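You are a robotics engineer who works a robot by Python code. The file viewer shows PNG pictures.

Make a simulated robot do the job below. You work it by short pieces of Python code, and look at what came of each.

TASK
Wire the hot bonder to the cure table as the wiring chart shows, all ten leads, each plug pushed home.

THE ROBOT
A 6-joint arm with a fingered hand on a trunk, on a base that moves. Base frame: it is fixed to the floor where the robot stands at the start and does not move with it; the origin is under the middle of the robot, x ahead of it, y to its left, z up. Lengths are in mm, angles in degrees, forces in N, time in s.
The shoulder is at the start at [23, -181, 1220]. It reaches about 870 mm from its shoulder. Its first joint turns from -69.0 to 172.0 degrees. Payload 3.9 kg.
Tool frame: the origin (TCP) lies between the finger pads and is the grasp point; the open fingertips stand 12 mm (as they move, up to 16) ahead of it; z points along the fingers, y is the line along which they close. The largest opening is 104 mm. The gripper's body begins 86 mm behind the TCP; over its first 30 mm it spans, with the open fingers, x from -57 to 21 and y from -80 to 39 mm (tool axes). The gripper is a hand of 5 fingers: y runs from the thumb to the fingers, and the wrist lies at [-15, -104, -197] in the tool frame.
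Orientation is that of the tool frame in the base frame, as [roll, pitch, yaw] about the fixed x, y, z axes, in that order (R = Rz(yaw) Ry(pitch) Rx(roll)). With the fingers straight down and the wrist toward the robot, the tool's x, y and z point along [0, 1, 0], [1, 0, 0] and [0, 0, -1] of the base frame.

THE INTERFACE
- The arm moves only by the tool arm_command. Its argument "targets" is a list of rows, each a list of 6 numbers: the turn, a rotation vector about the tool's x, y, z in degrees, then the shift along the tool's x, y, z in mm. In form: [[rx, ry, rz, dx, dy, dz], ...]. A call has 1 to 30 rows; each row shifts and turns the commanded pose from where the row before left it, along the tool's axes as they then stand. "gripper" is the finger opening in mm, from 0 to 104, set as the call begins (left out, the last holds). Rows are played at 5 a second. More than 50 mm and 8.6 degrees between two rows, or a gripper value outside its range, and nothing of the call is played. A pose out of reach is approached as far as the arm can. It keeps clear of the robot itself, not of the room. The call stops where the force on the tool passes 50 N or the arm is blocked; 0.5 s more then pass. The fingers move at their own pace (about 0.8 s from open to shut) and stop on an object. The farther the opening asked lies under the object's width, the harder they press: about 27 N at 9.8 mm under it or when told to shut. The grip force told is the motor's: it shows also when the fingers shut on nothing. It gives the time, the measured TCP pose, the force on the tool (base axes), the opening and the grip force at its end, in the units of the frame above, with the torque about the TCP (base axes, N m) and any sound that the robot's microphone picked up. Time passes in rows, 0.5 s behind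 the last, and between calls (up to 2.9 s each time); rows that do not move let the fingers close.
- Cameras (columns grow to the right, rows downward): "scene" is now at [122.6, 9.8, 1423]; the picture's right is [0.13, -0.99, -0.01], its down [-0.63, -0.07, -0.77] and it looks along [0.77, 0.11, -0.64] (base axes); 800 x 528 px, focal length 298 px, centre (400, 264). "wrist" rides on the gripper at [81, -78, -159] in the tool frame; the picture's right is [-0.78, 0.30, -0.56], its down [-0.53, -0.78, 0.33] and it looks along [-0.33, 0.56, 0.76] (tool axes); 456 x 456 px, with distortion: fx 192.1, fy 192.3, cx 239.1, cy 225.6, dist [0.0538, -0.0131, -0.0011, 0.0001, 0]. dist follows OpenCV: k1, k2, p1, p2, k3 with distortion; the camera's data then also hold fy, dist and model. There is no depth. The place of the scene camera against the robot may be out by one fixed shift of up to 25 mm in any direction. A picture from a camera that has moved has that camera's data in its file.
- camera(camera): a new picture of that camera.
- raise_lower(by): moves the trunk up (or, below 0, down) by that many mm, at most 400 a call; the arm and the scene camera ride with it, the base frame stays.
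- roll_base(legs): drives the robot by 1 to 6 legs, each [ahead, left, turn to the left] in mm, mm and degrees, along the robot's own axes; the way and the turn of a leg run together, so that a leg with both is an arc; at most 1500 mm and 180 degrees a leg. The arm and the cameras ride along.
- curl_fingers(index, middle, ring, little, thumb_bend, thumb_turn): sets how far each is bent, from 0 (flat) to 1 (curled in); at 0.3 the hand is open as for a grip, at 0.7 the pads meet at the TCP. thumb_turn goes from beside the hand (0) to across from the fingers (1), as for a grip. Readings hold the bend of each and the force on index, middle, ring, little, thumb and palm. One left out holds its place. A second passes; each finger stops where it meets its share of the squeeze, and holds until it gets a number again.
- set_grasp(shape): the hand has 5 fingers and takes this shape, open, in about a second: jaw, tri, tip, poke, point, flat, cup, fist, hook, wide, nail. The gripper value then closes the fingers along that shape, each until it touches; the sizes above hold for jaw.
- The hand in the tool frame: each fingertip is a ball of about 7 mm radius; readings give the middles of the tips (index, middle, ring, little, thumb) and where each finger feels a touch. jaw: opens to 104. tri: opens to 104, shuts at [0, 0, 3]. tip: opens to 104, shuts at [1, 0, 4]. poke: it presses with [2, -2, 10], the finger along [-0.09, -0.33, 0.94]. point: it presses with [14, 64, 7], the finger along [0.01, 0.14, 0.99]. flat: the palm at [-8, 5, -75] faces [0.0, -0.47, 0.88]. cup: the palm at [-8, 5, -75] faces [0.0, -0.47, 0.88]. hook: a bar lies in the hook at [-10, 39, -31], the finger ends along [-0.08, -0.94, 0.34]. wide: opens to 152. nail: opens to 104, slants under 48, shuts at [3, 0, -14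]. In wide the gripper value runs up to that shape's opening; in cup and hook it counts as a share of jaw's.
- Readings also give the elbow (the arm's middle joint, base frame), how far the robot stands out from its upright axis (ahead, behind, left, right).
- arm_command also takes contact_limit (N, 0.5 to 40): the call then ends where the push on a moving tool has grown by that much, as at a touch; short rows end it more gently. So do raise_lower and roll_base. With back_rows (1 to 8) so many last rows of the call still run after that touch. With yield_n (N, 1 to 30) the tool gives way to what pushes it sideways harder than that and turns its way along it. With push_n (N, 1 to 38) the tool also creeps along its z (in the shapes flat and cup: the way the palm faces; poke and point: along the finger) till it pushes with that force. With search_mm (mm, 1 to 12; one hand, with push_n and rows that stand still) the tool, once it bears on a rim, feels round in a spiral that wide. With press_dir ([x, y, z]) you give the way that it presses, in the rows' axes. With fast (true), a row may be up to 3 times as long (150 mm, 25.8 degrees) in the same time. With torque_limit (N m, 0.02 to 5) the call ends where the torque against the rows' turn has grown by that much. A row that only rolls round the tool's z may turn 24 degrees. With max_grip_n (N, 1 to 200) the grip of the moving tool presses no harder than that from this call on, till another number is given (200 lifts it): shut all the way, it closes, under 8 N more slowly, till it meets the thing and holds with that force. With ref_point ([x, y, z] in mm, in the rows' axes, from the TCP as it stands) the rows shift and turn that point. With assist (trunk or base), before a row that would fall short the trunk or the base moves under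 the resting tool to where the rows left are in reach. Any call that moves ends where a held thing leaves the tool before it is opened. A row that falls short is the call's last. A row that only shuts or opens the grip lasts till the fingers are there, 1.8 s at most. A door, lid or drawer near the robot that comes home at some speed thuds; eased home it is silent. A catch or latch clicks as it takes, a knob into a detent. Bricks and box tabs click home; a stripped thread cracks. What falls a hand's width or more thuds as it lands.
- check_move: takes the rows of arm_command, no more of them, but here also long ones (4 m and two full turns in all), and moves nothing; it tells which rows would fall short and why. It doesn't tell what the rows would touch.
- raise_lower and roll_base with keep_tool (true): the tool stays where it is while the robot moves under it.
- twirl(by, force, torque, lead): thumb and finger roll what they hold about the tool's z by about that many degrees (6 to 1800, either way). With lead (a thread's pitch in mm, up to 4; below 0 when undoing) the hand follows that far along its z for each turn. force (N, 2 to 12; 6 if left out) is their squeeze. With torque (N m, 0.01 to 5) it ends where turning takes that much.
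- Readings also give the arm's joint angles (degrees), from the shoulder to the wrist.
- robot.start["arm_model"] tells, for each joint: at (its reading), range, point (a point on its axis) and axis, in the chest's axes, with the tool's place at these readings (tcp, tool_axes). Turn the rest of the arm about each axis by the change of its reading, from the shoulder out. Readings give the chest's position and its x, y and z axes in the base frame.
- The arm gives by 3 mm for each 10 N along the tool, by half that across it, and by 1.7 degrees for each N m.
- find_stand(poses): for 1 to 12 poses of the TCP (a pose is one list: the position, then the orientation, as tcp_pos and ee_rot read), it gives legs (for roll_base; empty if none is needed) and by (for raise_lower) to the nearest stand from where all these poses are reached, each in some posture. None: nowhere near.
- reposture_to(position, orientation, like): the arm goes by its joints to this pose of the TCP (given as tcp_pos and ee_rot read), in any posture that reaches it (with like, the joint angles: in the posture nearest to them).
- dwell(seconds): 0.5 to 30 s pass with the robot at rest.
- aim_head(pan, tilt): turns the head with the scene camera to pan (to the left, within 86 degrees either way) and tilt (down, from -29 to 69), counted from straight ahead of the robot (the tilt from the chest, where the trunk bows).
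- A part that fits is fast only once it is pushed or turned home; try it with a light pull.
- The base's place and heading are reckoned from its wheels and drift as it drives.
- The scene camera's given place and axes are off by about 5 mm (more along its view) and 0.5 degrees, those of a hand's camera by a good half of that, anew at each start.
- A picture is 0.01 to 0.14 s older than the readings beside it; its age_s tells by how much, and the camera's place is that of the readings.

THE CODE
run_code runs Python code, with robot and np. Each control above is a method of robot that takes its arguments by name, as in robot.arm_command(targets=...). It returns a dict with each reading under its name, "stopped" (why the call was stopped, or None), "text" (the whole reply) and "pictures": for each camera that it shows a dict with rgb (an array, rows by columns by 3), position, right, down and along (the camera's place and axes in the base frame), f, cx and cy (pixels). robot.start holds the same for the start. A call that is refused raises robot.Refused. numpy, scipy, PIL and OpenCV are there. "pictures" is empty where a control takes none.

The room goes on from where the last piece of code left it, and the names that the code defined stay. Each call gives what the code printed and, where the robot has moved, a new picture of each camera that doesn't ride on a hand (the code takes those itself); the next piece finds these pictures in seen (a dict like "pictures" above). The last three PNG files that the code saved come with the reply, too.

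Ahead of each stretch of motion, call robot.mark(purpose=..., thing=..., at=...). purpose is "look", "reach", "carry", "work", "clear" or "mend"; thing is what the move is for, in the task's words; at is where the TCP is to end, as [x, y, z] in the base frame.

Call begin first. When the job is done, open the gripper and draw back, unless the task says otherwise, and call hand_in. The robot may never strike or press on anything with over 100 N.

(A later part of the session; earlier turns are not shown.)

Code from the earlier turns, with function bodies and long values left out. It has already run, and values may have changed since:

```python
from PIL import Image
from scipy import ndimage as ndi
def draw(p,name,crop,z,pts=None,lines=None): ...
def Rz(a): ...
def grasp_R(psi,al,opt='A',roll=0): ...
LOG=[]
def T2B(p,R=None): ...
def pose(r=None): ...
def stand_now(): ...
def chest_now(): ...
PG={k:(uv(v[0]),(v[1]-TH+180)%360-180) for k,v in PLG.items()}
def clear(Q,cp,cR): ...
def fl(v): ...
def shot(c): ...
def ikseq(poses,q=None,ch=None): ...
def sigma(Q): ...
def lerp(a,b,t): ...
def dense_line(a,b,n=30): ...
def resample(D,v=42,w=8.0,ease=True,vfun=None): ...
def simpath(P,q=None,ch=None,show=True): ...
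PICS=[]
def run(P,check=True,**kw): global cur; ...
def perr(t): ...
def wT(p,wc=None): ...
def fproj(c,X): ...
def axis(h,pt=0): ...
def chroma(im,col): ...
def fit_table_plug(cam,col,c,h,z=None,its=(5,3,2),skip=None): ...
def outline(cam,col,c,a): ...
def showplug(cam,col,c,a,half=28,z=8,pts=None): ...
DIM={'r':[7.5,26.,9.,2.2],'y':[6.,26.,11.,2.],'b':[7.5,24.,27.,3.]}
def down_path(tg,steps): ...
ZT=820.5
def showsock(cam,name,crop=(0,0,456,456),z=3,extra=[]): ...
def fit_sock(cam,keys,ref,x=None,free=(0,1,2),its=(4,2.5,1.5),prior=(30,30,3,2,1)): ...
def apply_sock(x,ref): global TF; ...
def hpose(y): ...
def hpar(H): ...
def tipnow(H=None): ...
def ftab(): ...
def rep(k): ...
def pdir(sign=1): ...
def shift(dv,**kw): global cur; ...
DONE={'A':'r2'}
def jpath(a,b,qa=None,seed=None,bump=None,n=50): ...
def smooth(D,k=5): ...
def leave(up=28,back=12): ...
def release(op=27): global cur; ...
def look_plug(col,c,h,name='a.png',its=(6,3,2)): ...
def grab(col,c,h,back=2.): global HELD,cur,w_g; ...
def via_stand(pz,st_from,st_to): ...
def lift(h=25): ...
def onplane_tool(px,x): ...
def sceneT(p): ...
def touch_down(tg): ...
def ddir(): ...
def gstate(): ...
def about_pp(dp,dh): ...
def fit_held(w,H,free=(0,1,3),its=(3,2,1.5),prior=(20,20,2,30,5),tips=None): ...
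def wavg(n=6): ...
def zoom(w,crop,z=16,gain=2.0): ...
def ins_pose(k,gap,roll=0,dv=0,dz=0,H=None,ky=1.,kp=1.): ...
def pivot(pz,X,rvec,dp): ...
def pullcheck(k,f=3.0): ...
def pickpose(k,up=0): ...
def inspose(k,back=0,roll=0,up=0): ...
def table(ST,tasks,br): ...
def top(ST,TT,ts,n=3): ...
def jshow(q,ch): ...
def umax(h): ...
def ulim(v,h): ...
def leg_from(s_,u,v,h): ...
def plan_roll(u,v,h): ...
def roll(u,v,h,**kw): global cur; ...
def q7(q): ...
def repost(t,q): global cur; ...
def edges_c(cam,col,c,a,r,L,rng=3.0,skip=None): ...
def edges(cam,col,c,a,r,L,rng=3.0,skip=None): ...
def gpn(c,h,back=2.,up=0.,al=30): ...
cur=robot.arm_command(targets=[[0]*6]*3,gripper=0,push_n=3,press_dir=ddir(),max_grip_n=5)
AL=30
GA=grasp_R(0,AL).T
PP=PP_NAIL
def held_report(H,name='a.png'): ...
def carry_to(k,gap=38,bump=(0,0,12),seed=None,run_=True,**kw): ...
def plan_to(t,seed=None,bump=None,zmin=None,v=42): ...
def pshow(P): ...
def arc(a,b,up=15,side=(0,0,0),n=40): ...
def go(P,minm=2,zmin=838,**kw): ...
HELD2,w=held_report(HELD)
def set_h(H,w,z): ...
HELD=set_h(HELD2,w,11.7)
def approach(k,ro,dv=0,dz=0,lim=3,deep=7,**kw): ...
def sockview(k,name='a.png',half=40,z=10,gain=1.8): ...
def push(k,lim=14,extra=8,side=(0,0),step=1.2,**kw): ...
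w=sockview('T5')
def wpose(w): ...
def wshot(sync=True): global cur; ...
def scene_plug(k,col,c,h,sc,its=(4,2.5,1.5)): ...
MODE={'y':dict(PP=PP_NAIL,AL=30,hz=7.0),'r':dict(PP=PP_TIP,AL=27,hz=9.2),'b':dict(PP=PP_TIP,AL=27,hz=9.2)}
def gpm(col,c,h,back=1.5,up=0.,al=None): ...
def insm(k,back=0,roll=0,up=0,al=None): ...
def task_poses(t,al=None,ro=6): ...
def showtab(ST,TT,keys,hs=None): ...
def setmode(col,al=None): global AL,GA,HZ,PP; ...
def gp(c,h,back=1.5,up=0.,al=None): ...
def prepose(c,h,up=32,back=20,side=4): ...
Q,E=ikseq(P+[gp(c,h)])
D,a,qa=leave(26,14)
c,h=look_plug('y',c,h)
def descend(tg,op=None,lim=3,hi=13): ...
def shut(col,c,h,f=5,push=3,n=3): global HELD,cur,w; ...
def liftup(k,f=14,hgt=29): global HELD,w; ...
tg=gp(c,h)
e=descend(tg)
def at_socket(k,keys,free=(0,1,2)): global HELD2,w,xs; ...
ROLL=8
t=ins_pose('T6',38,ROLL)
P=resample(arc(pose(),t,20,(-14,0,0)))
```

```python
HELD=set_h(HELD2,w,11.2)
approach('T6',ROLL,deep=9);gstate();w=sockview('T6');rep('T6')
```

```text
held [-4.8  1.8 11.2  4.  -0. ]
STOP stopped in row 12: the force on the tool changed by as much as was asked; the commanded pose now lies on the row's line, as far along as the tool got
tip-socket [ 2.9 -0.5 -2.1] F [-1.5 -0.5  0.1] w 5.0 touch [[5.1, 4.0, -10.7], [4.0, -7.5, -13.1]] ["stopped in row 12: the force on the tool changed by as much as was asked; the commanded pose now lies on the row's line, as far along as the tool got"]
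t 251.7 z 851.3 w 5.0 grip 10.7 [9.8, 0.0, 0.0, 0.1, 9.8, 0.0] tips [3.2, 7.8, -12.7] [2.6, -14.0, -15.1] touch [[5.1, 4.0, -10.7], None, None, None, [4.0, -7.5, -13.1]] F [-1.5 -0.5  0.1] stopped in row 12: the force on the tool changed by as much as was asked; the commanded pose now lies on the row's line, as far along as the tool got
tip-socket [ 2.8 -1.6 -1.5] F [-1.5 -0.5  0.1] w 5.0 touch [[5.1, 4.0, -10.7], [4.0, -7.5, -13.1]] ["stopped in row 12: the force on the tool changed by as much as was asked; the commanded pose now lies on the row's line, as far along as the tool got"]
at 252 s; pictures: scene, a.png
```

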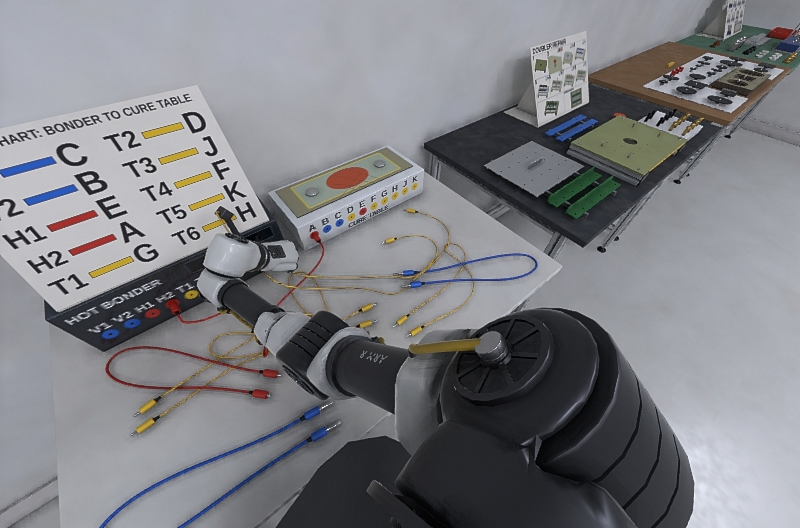

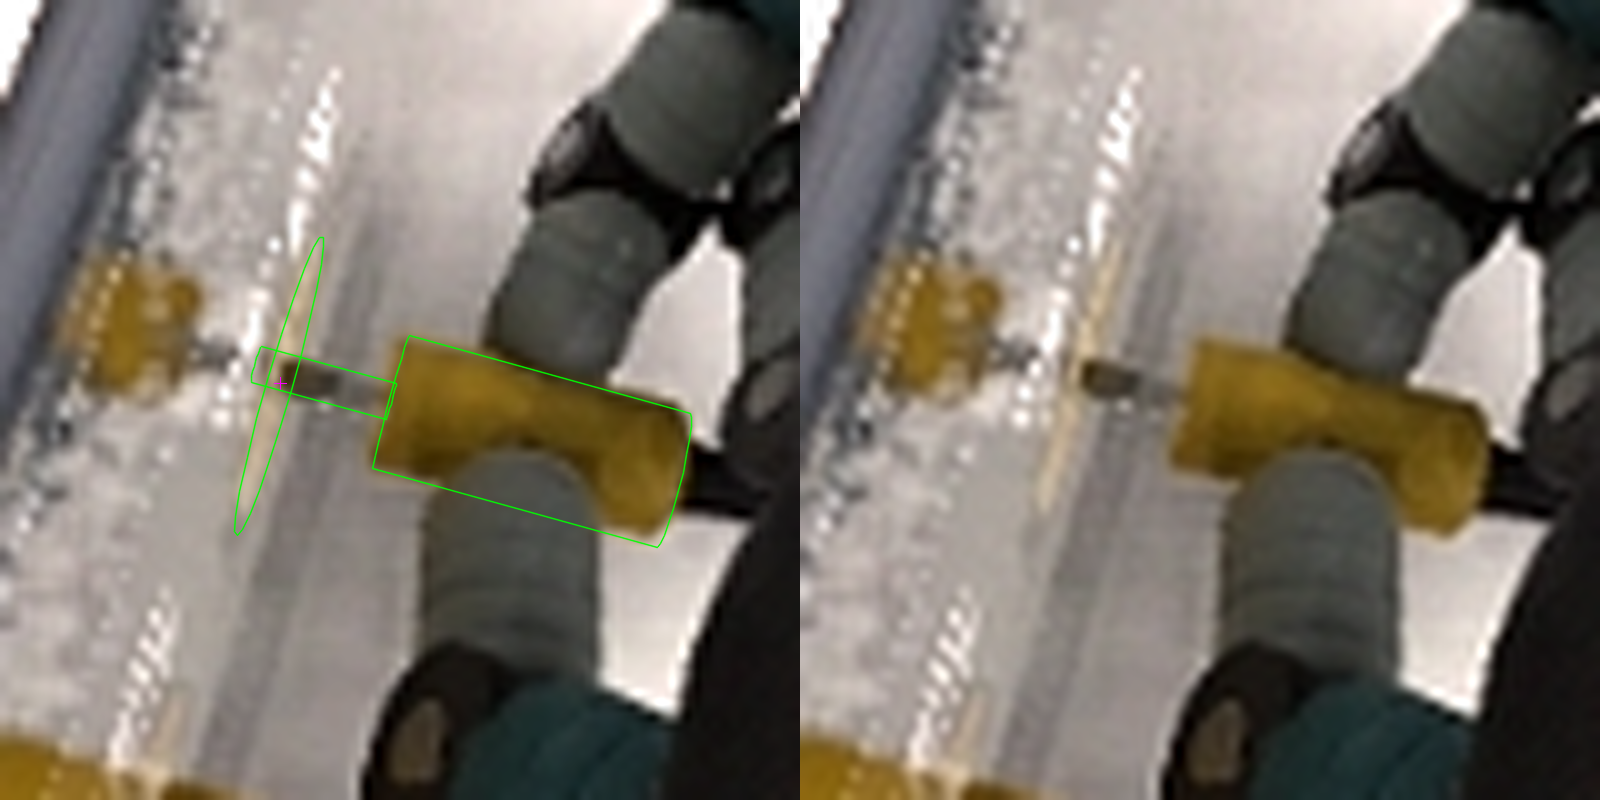

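```python
shift([[0.3,0.3,1.0],[0.5,0.3,1.0]]+[[1.2,0,0]]*8,contact_limit=5);rep('T6');gstate();w=sockview('T6');rep('T6')
```

```text
tip-socket [ 7.5 -0.6  0.1] F [-2.2  0.6 -0.7] w 5.2 touch [[5.3, 3.8, -9.6], [4.3, -8.3, -11.1]] ["stopped in row 8: the force on the tool changed by as much as was asked; the commanded pose now lies on the row's line, as far along as the tool got"]
t 253.9 z 853.5 w 5.2 grip 18.4 [16.6, 0.0, 0.0, 0.0, 16.6, 0.0] tips [3.5, 9.1, -12.4] [2.6, -14.0, -15.1] touch [[5.3, 3.8, -9.6], None, None, None, [4.3, -8.3, -11.1]] F [-2.2  0.6 -0.7] stopped in row 8: the force on the tool changed by as much as was asked; the commanded pose now lies on the row's line, as far along as the tool got
tip-socket [ 8.3 -0.6  0.3] F [-2.2  0.6 -0.7] w 5.2 touch [[5.3, 3.8, -9.6], [4.3, -8.3, -11.1]] ["stopped in row 8: the force on the tool changed by as much as was asked; the commanded pose now lies on the row's line, as far along as the tool got"]
at 254 s; pictures: scene, a.png
```

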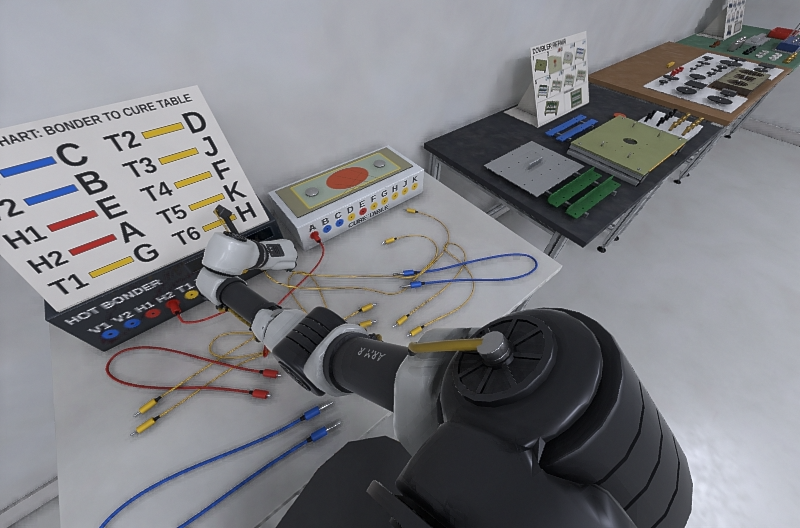

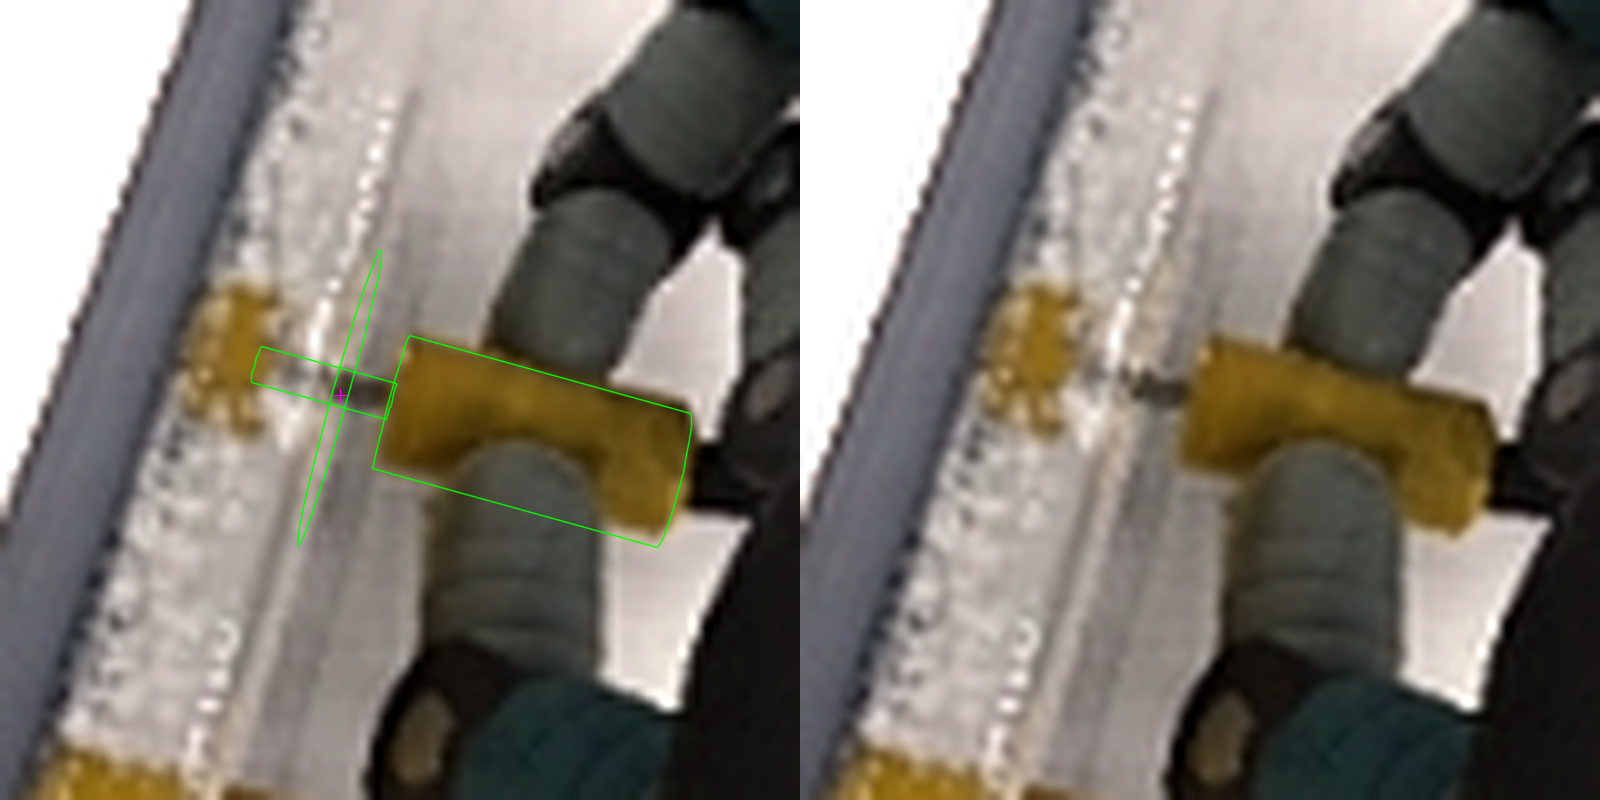

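```python
def snapped(): return 'snap' in cur['text']
F=ftab();push('T6',lim=15,extra=9,side=(F[1]*0.7,F[2]*0.7));gstate();sn=snapped();w=sockview('T6')
if sn: print(pullcheck('T6'))
```

```text
tip-socket [13.5 -0.8 -0.8] F [-15.7   1.9   0. ] w 5.9 touch [[6.6, 3.8, -10.3], [3.7, -7.9, -11.9]] ['heard: snap']
t 256.6 z 852.8 w 5.9 grip 17.9 [18.6, 0.1, 0.0, 0.0, 18.3, 0.0] tips [3.5, 9.1, -12.4] [1.7, -11.9, -16.0] touch [[6.6, 3.8, -10.3], None, None, None, [3.7, -7.9, -11.9]] F [-15.7   1.9   0. ] None
pull: from 15.7 moved -6.2 of 16.0
tip-socket [ 8.5 -0.6  0.4] F [ 9.5  2.  -2. ] w 3.6 touch [[5.3, 2.9, -9.9], [6.6, -9.3, -10.7]] []
False
at 261 s; pictures: scene, a.png
```

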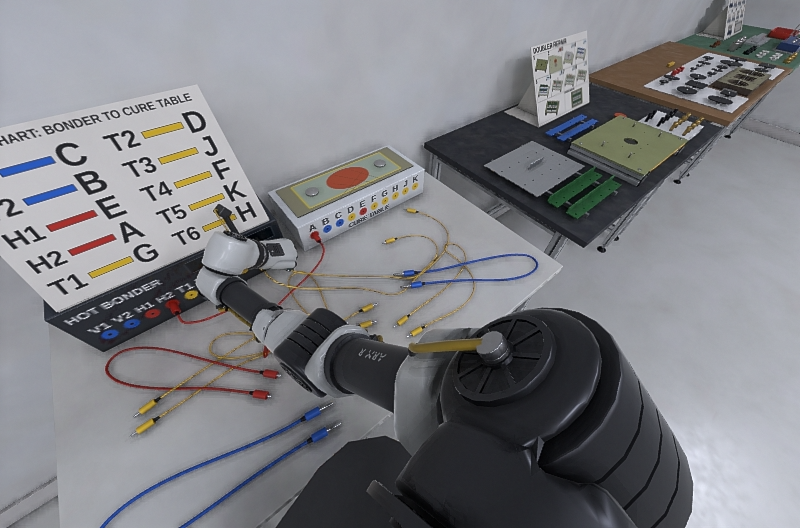

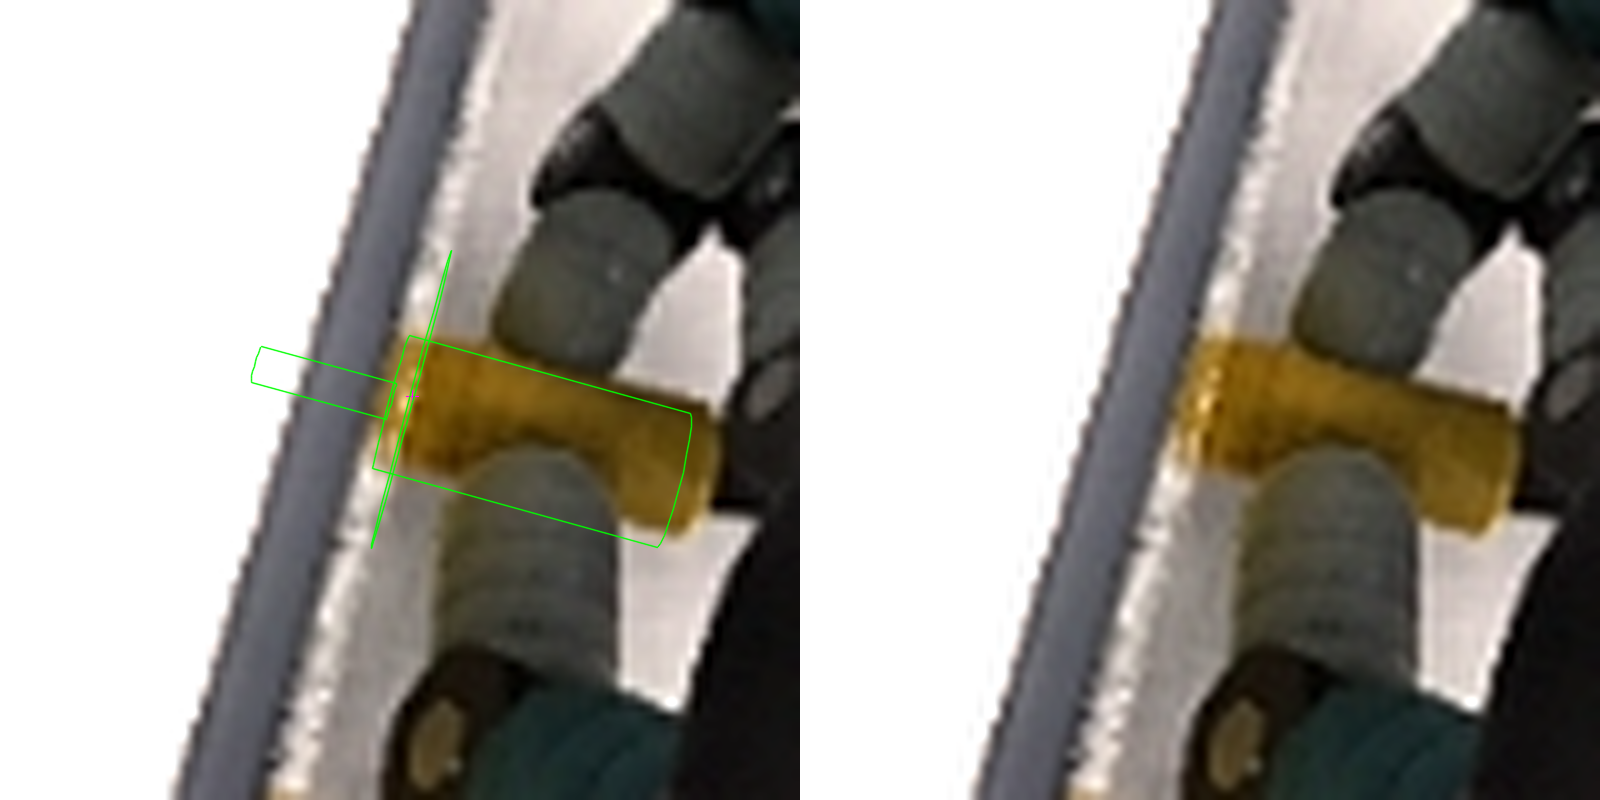

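```python
w=sockview('T6');rep('T6')
def pullcheck(k,f=3.0):
    f0=max(0,-ftab()[0]);u0=pose()[0][0];d=(f0+f)/1.57;n=max(2,int(np.ceil(d/2.5)))
    shift([[-d/n,0,0]]*n);F=ftab();print('pull: from',round(f0,1),'to',round(F[0],1),'moved',round(pose()[0][0]-u0,1),'of',round(d,1));rep(k)
    return F[0]>1.5
```

```text
tip-socket [ 9.3 -0.5  1.5] F [ 9.5  2.  -2. ] w 3.6 touch [[5.3, 2.9, -9.9], [6.6, -9.3, -10.7]] []
at 261 s; pictures: a.png
```

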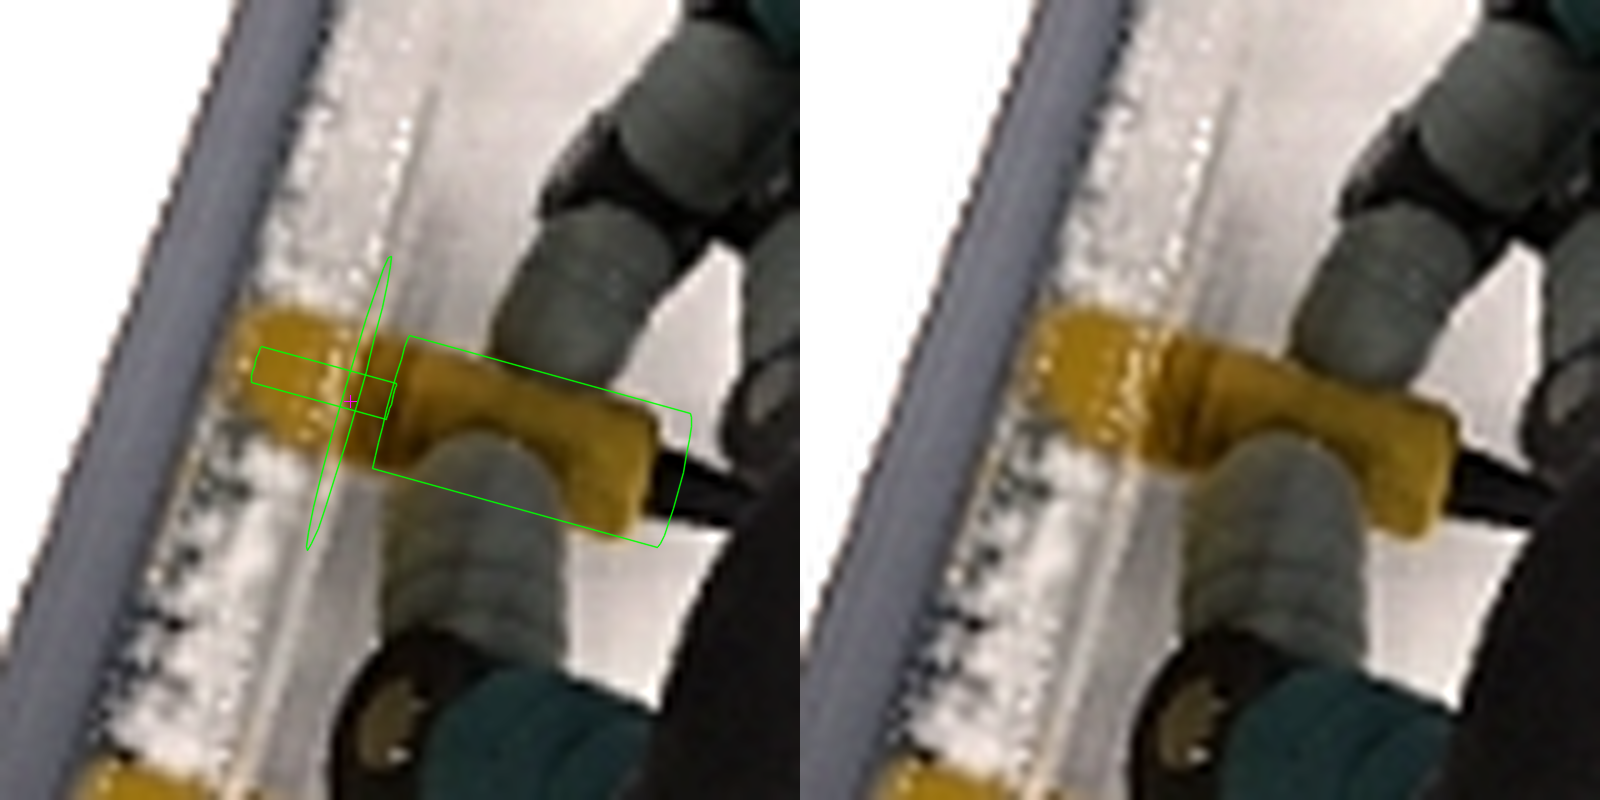

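```python
DONE['T6']='yf'
s=shot('scene');sc=sceneT(s)
PG['ye1']=scene_plug('ye1','y',*PG['ye1'],sc);PG['yf1']=scene_plug('yf1','y',np.array([785.,-228]),45,sc,its=(6,4,2.5,1.5))
c,h=PG['ye1'];st1=(ulim(85,25)-2,85,25,70);print(st1)
t=prepose(c,h,up=50);t0=via_stand(t,stand_now(),st1);print(t0[0]+t0[1]@PP)
release(23)
robot.mark(purpose='reach',thing='yellow lead plug',at=fl(T2B(gp(c,h)[0])))
D,a,qa=leave(26,12);P=resample(smooth(D+arc(a,t0,8)[1:],6));pshow(P)
if go(P):
    roll(*st1[:3]);print(perr(t));w=wshot();cam=wT(w);xs,n,e=fit_sock(cam,['B','C','D','E','F','G'],'D',its=(12,8,4,2.5,1.5));print(xs,n,e);showsock(cam,'b.png',z=2)
```

```text
ye1 [725.3 -96.3 826.8] 76.4 0.11 1.0
yf1 [ 789.6 -235.3  826.8] 37.3 0.06 1.0
(np.float64(130.1101546524742), 85, 25, 70)
[692.07  77.21 877.5 ]
[[830, 203, 887], [815, 192, 895], [801, 179, 896], [787, 166, 896], [773, 153, 895], [760, 140, 894], [746, 128, 892], [733, 115, 889], [719, 102, 886], [706, 90, 882], [696, 81, 879], [692, 77, 878]]
{'n': 12, 'err': np.float64(0.0), 'margin': [55.0, 23.0, 41.0, 127.0, 36.0, 46.0], 'clear': 40, 'sigma': 75, 'step': 13, 'zmin': 863, 'qend': [-11.0, 43.0, 103.0, 27.0, -44.0, 63.0]}
legs [[-107.3, -252.921, 8.267]] excess -2.0 clear 92
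stand [132.  83.  25.  71.]
(array([-3.5, 10.8,  0.2]), array([0. , 0. , 0.3]))
[ 4.23 -1.77 -0.01  0.    0.  ] {'B': 65, 'C': 61, 'D': 59, 'E': 58, 'F': 57, 'G': 57} 0.10456715501499758
at 269 s; pictures: scene, b.png
```

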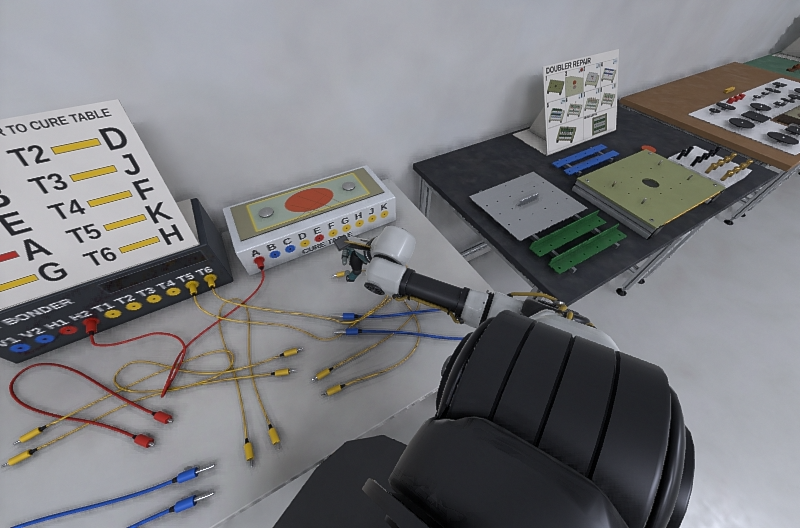

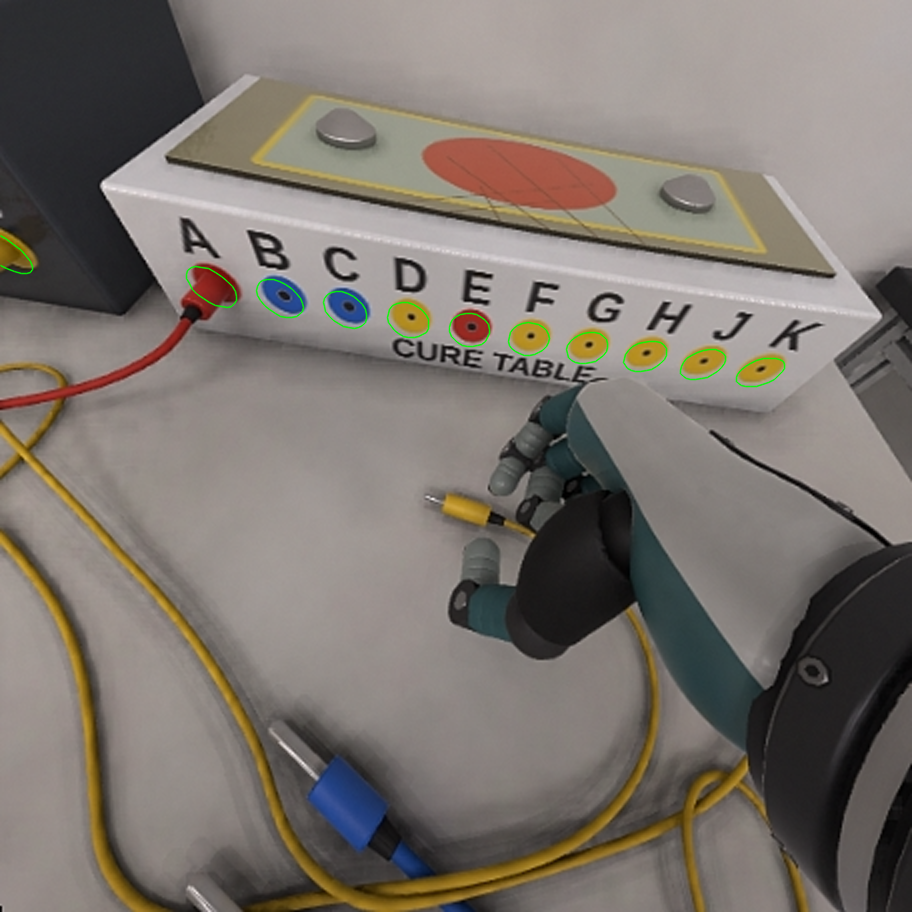

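```python
apply_sock(xs,'D');print(np.round(stand_now()))
c,h=look_plug('y',c,h,'c.png')
def pick(col,c,h,k,f=14,back=1.5):
    tg=gp(c,h,back);e=descend(tg)
    if abs(e[2])>2.8: print('early touch');return False
    shut(col,c,h)
    if cur['gripper_force']>3.5 and cur['width']>5: liftup(k,f);return True
    return False
pick('y',c,h,'K')
```

```text
[127.  85.  25.  71.]
plug [722.2 -91.2 826.8] 75.4 res 99 frac 0
STOP stopped in row 6: the force on the tool changed by as much as was asked; the commanded pose now lies on the row's line, as far along as the tool got
down: err (array([-0.1, -0.7, 12.3]), array([ 0.2, -0.1, -0.1])) tips z [840.1 839.9] [[-1.4, 14.0, -7.8], None, None, None, None]
early touch
at 272 s; pictures: scene, c.png
```

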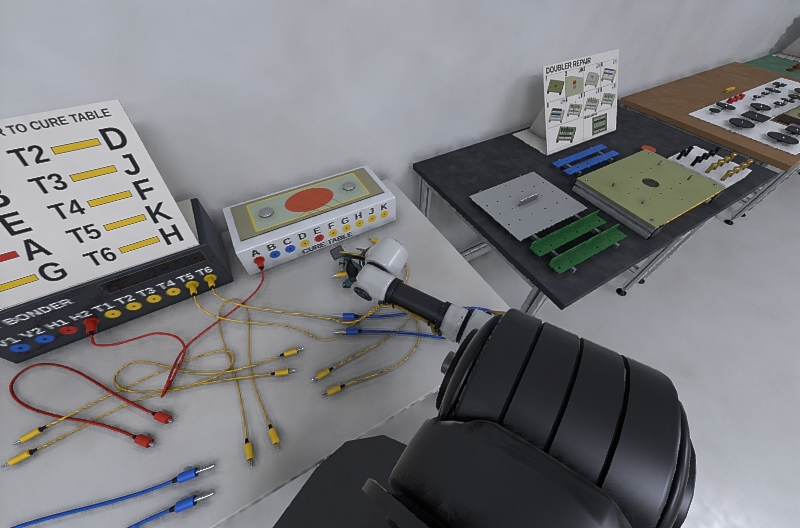

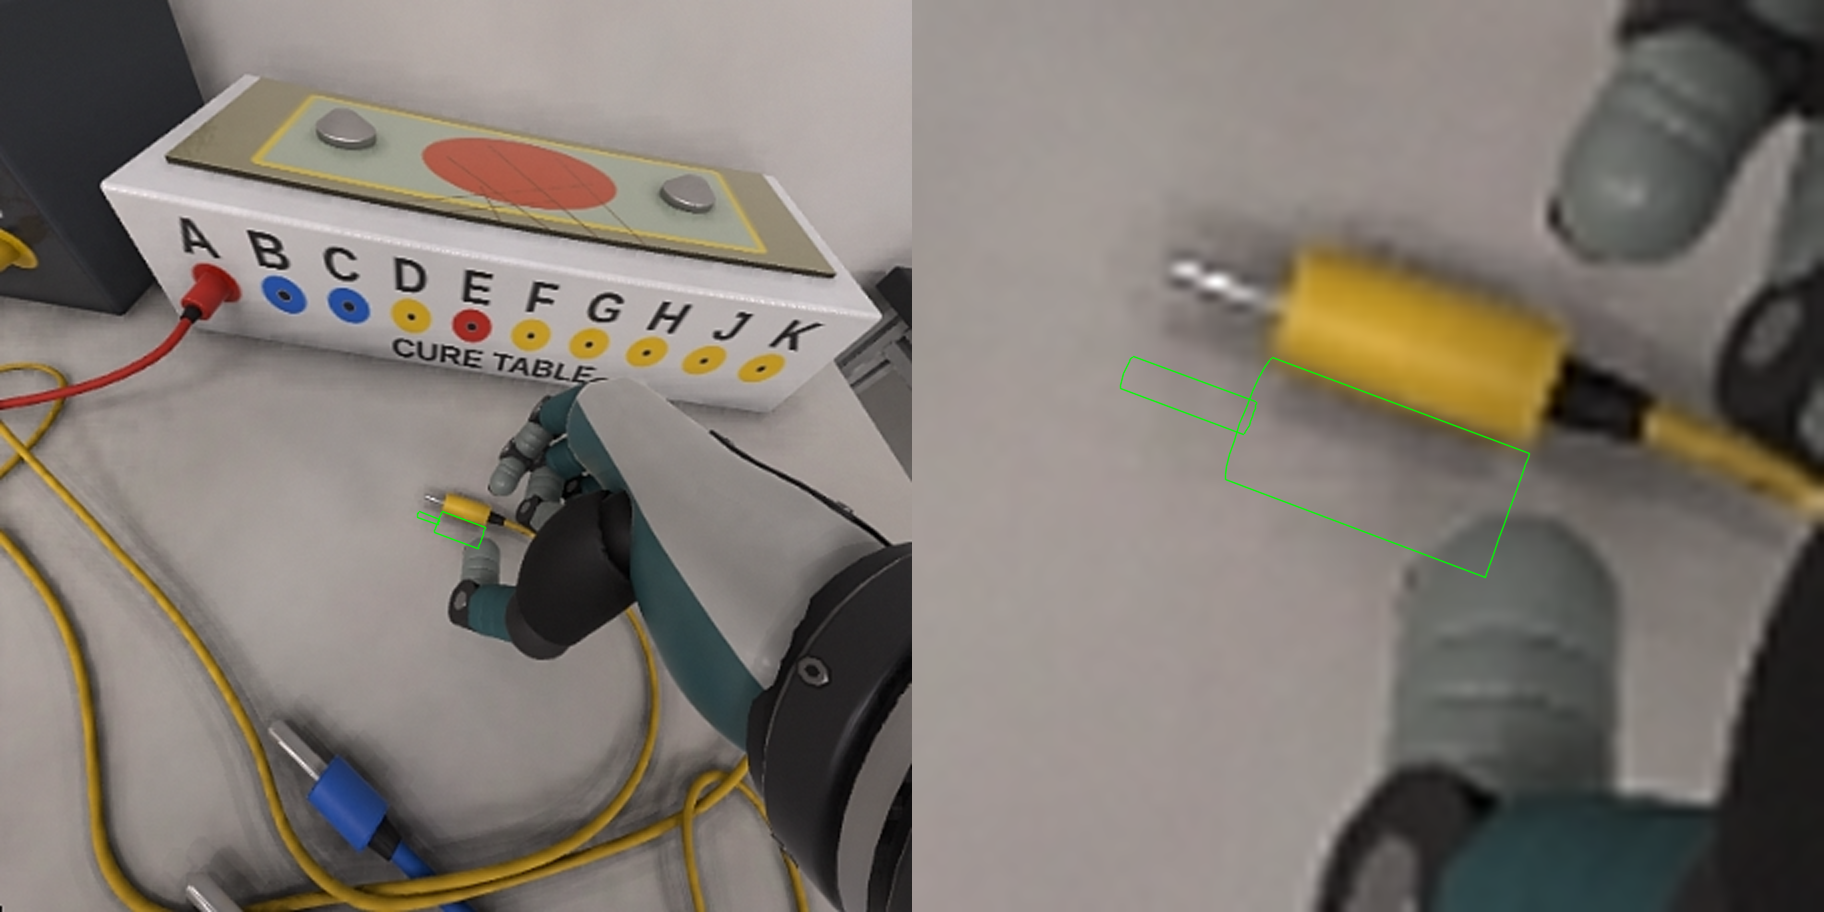

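```python
def find_plug(cam,col,c,h,rng=24,hr=20):
    r,L=DIM[col][:2];cr=chroma(cam['rgb'],col);m=np.clip(cr/ max(np.percentile(cr,99.7),30)*2,0,1)
    g=np.array([(a,b) for a in np.linspace(-0.42*L,0.42*L,7) for b in(-0.6*r,0,0.6*r)]);o=np.array([(a,b) for a in np.linspace(-0.4*L,0.4*L,5) for b in(-r-3.5,r+3.5)]+[(a,b) for a in(-L/2-4,L/2+4) for b in(-0.6*r,0.6*r)])
    d=np.arange(-rng,rng+0.1,1.5);O=np.array([(a,b) for a in d for b in d]);bst=(-9,)
    for hh in h+np.arange(-hr,hr+0.1,5):
        M=Rz(hh)[:2,:2];val=0
        for G,sg in((g,1),(o,-0.7)):
            X=(np.array(c)[:2]+O)[:,None]+(G@M.T)[None];X=np.c_[X.reshape(-1,2),np.full(len(O)*len(G),ZT+r)];uv_=fproj(cam,X)
            val=val+sg*ndi.map_coordinates(m,[uv_[:,1],uv_[:,0]],order=1,mode='constant').reshape(len(O),-1).mean(1)
        val=val-0.002*np.linalg.norm(O,axis=1);i=np.argmax(val)
        if val[i]>bst[0]: bst=(val[i],np.array(c)[:2]+O[i],hh)
    return fit_table_plug(cam,col,np.r_[bst[1],0],bst[2],its=(3,2,1.5))
def look_plug(col,c,h,name='c.png',rng=24):
    w=wshot();cam=wT(w);c0=c;c,h,e,fr=find_plug(cam,col,c,h,rng);print('plug',c.round(1),round(h,1),'res',round(e,2),'frac',round(fr,2),'moved',(c-c0)[:2].round(1))
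    a=draw(cam,None,(0,0,456,456),2,None,outline(cam,col,c,axis(h)));b=showplug(cam,col,c,axis(h),38,12)
    Image.fromarray(np.hstack([a,b])).save(name);assert e<0.45 and fr>0.45,'bad fit';return c,h
def scene_plug(k,col,c,h,sc,rng=18,hr=20):
    c,h,e,fr=find_plug(sc,col,c,h,rng,hr);print(k,c.round(1),round(h,1),round(e,2),round(fr,2));return c,h
print(find_plug(wT(PICS[-1]),'y',c,h))
c,h=look_plug('y',np.array([730.,-95,826.8]),h)
```

```text
(array([735.42, -94.29, 826.8 ]), np.float64(78.16957558386083), 0.20000173846318603, 1.0)
plug [734.9 -92.9 826.8] 78.0 res 0.25 frac 1.0 moved [4.9 2.1]
at 272 s; pictures: c.png
```

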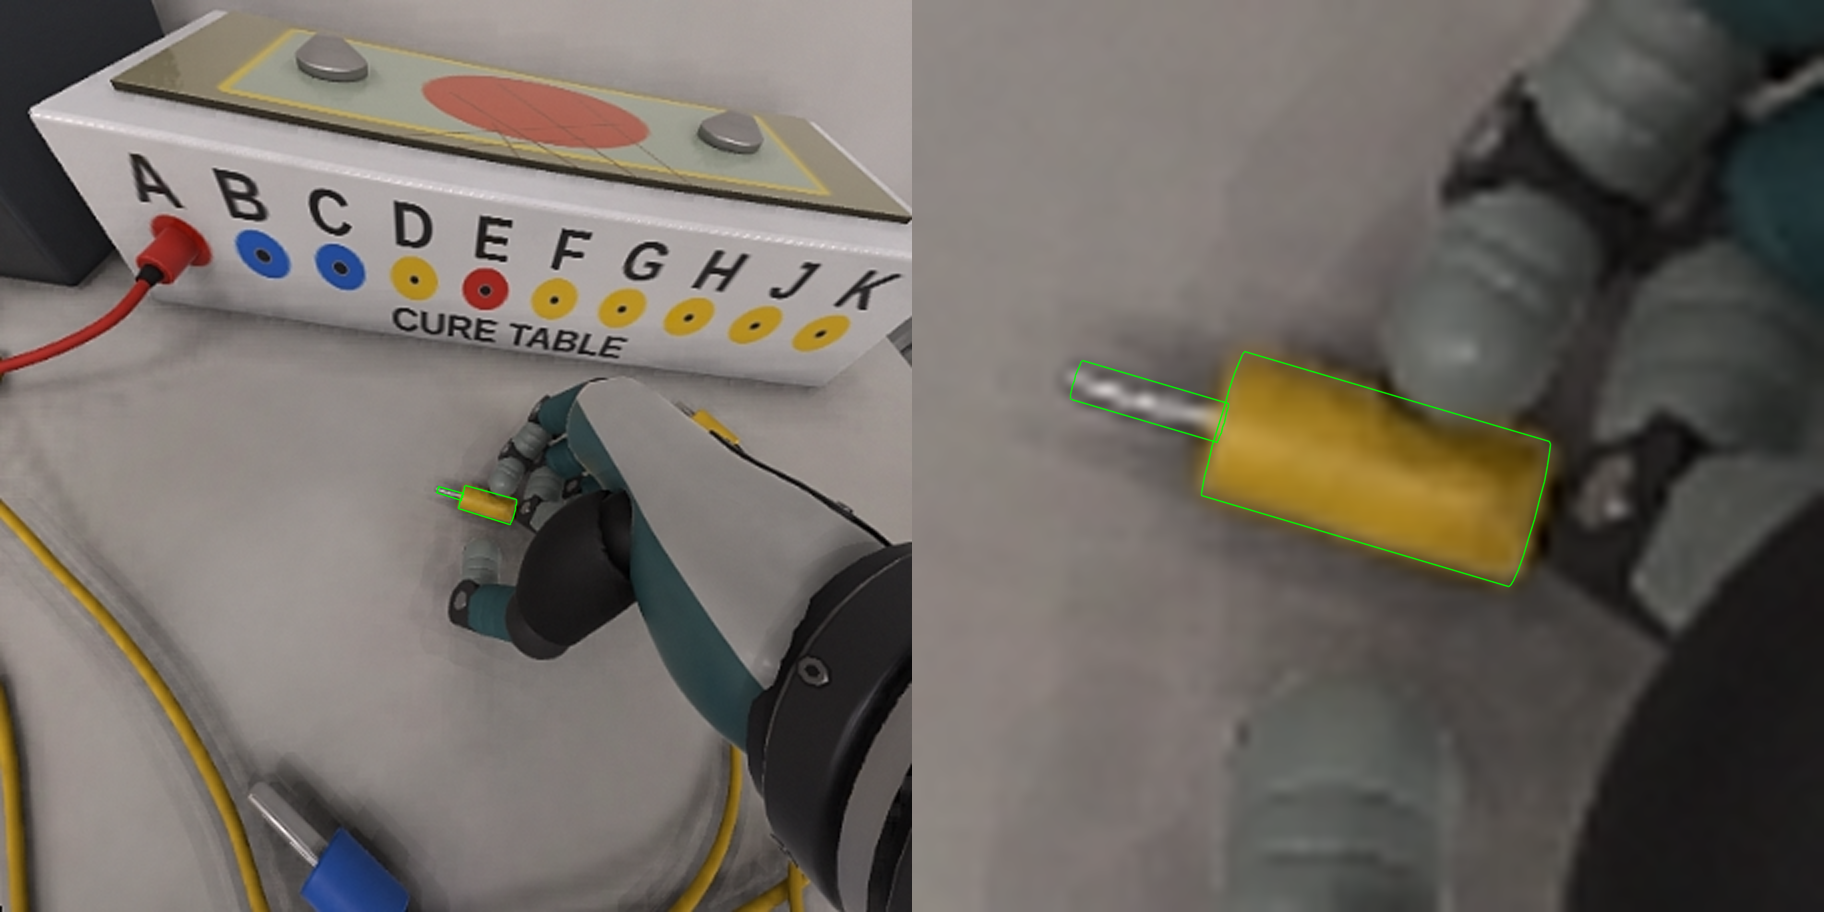

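```python
tg=gp(c,h);robot.mark(purpose='mend',thing='yellow lead plug (hand came down off-centre)',at=fl(T2B(tg[0])))
a=pose();m=lerp(a,(tg[0]+[0,0,15],tg[1]),0.3);P=[(a[0]+[0,0,3.5],a[1]),(m[0]+[0,0,2.5],m[1]),(tg[0]+[0,0,15],tg[1])]+down_path(tg,[8,4,2,0.8,-0.4,-1.6,-2.8,-4])
run(P[:3]);robot.mark(purpose='reach',thing='yellow lead plug',at=fl(T2B(tg[0])));run(P[3:],contact_limit=3);e=perr(tg);print(e,cur.get('touch'))
if abs(e[0][2])<2.8:
    shut('y',c,h)
    if cur['gripper_force']>3.5 and cur['width']>5: liftup('K')
```

```text
STOP stopped in row 8: the force on the tool changed by as much as was asked; the commanded pose now lies on the row's line, as far along as the tool got
(array([ 1.6, -1.3,  0.8]), array([-0.1,  0.4,  0.1])) [[-2.5, 22.2, -8.3], None, None, None, None]
t 277.1 z 813.2 w 8.2 grip 5.3 [7.1, 0.0, 0.0, 0.0, 5.3, 0.1] tips [4.3, 10.0, -13.9] [2.7, -13.0, -16.2] touch [[1.6, 8.0, -12.0], None, None, None, [2.5, -7.5, -14.0]] F [-0.2  0.2  3. ] None
expected [-2.3 -0.6 13.6 -0.2  0.1]
held [-4.1  1.9 13.6  1.6  0.1] 0.15 | pitch free [-4.1  1.9 13.6  1.4 -0.3] 0.14 | contacts mid [-4.3 -0.2 12.4]
t 278.4 z 840.7 w 6.1 grip 6.3 [6.2, 0.0, 0.0, 0.1, 6.0, 0.0] tips [3.0, 9.4, -12.5] [1.8, -13.0, -15.6] touch [[2.9, 4.4, -12.9], None, None, None, [1.9, -7.3, -15.3]] F [-0.7 -0.  -0.1] None
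held [-4.   2.4 13.6  3.8  0.1] 0.13 | pitch free [-4.   2.4 13.6  3.8  0.2] 0.13 | contacts mid [-4.5  1.4 13.6]
at 278 s; pictures: scene, b.png, a.png
```

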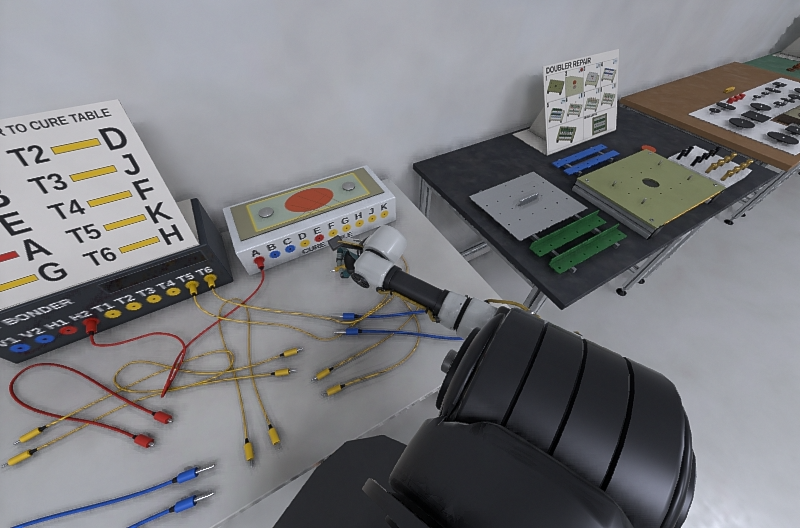

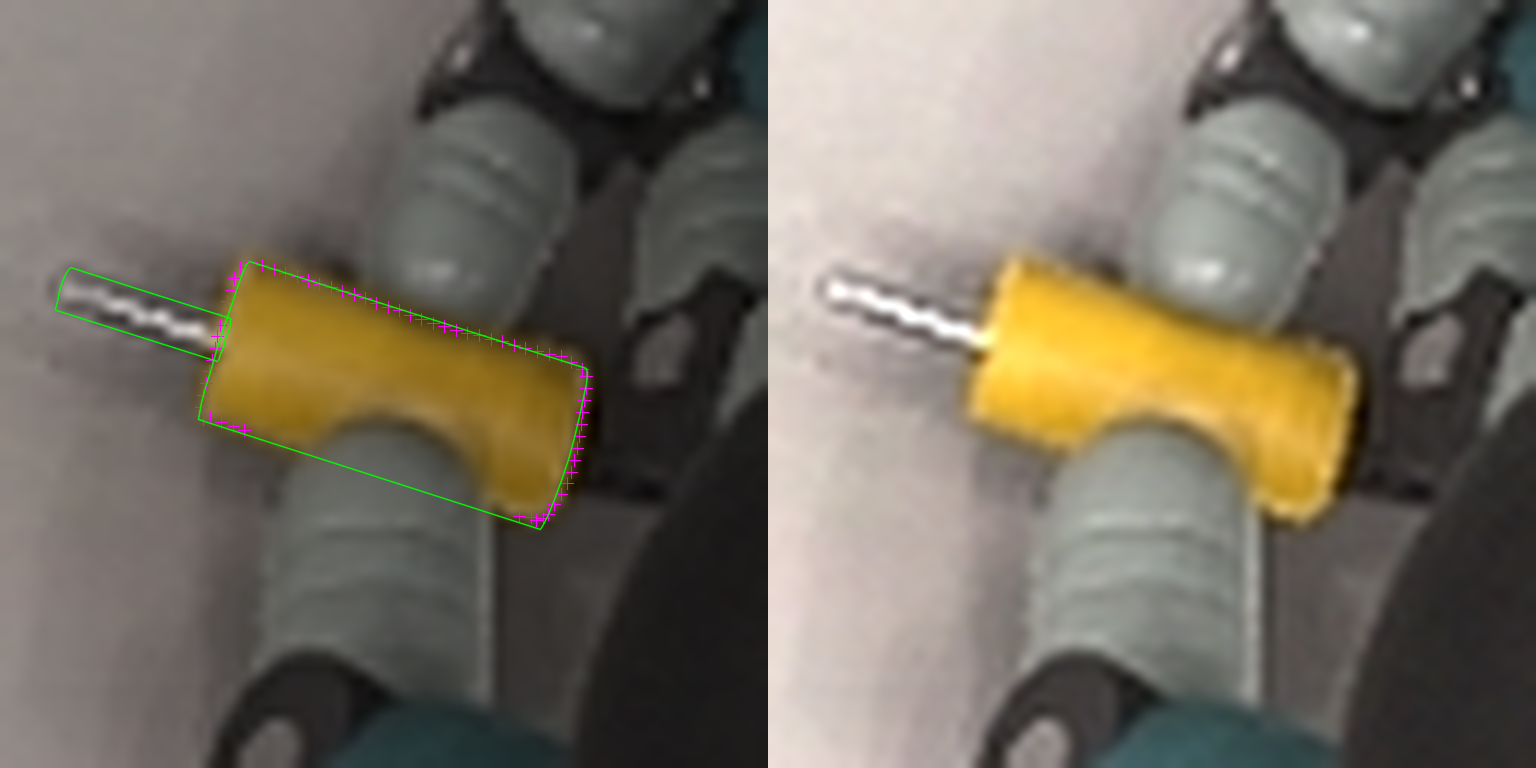

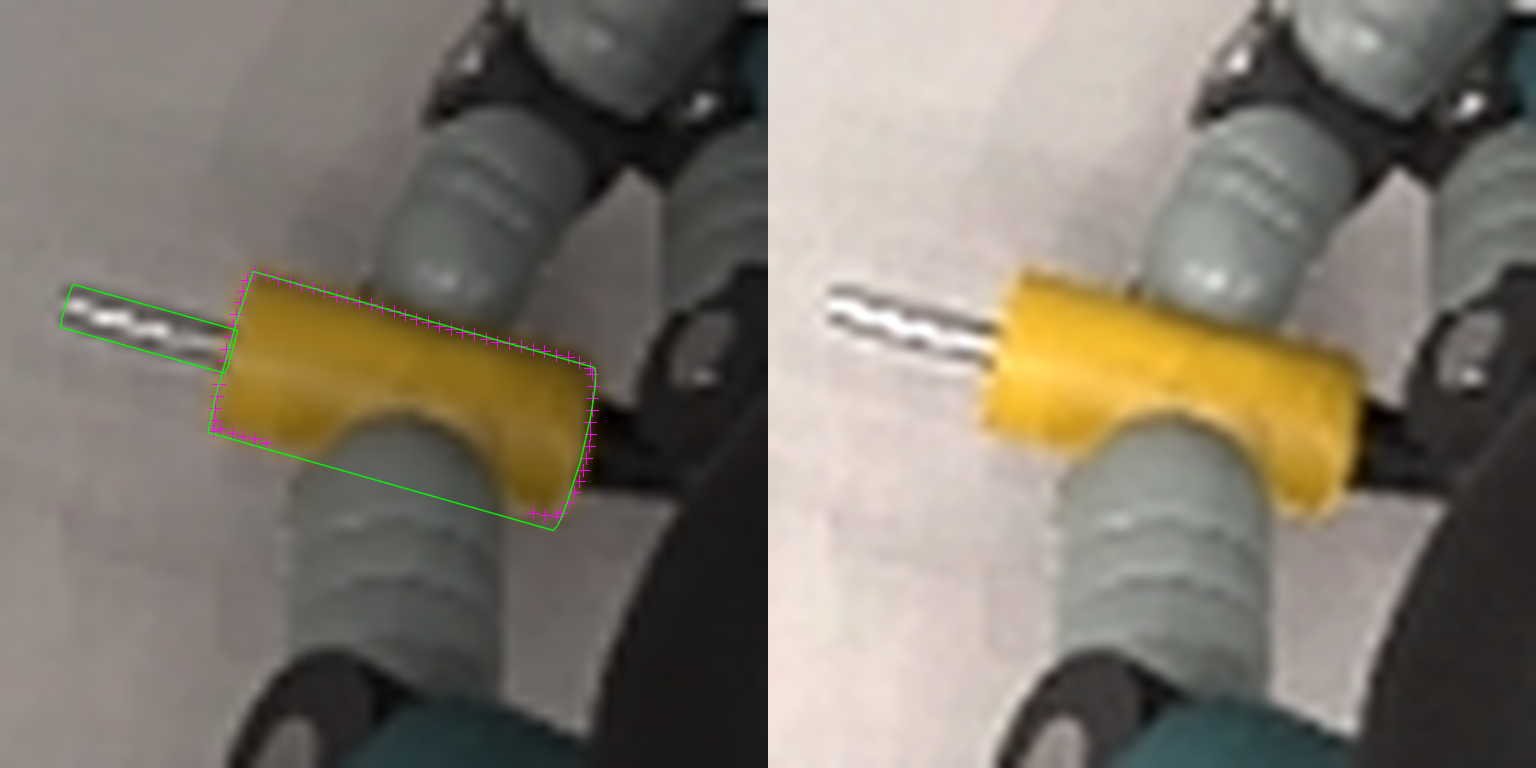

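```python
ROLL=0;t=ins_pose('K',38,ROLL);P=resample(arc(pose(),t,22,(0,0,0)),v=36);pshow(P)
Q,E=ikseq(P+[ins_pose('K',-20,ROLL)]);print(Q[-1].round(),sigma(Q[-1:]),clear(Q[-1:],*chest_now()))
if go(P,gripper=0,max_grip_n=16):
    gstate();at_socket('K',['G','H','J','K'])
```

```text
[[739, -104, 861], [744, -124, 868], [749, -143, 874], [754, -162, 879], [759, -181, 882], [764, -200, 883], [770, -219, 883], [775, -238, 880], [781, -257, 876], [786, -276, 871], [790, -290, 867], [792, -295, 865]]
[ 36.  30.  36. -21. -61. 122.] [48.85] [26.06]
{'n': 12, 'err': np.float64(0.0), 'margin': [61.0, 56.0, 48.0, 139.0, 42.0, 49.0], 'clear': 76, 'sigma': 76, 'step': 11, 'zmin': 847, 'qend': [17.0, 33.0, 63.0, -13.0, -73.0, 123.0]}
t 281.8 z 849.7 w 6.1 grip 6.9 [6.5, 0.0, 0.1, 0.0, 6.6, 0.0] tips [4.7, 9.4, -14.2] [2.4, -13.6, -15.4] touch [[3.0, 4.6, -12.3], None, None, None, [3.0, -6.6, -13.9]] F [-0.3  0.2  0.7] None
held [-3.7  2.3 13.6  1.2  0.1] 0.16 | pitch free [-3.7  2.3 13.6  1.2  0.2] 0.16 | contacts mid [-3.5  1.  13. ]
sock [-3.13  0.51 -0.16  0.    0.  ] {'G': 101, 'H': 123, 'J': 87, 'K': 68} 0.09
at 282 s; pictures: scene, a.png, b.png
```

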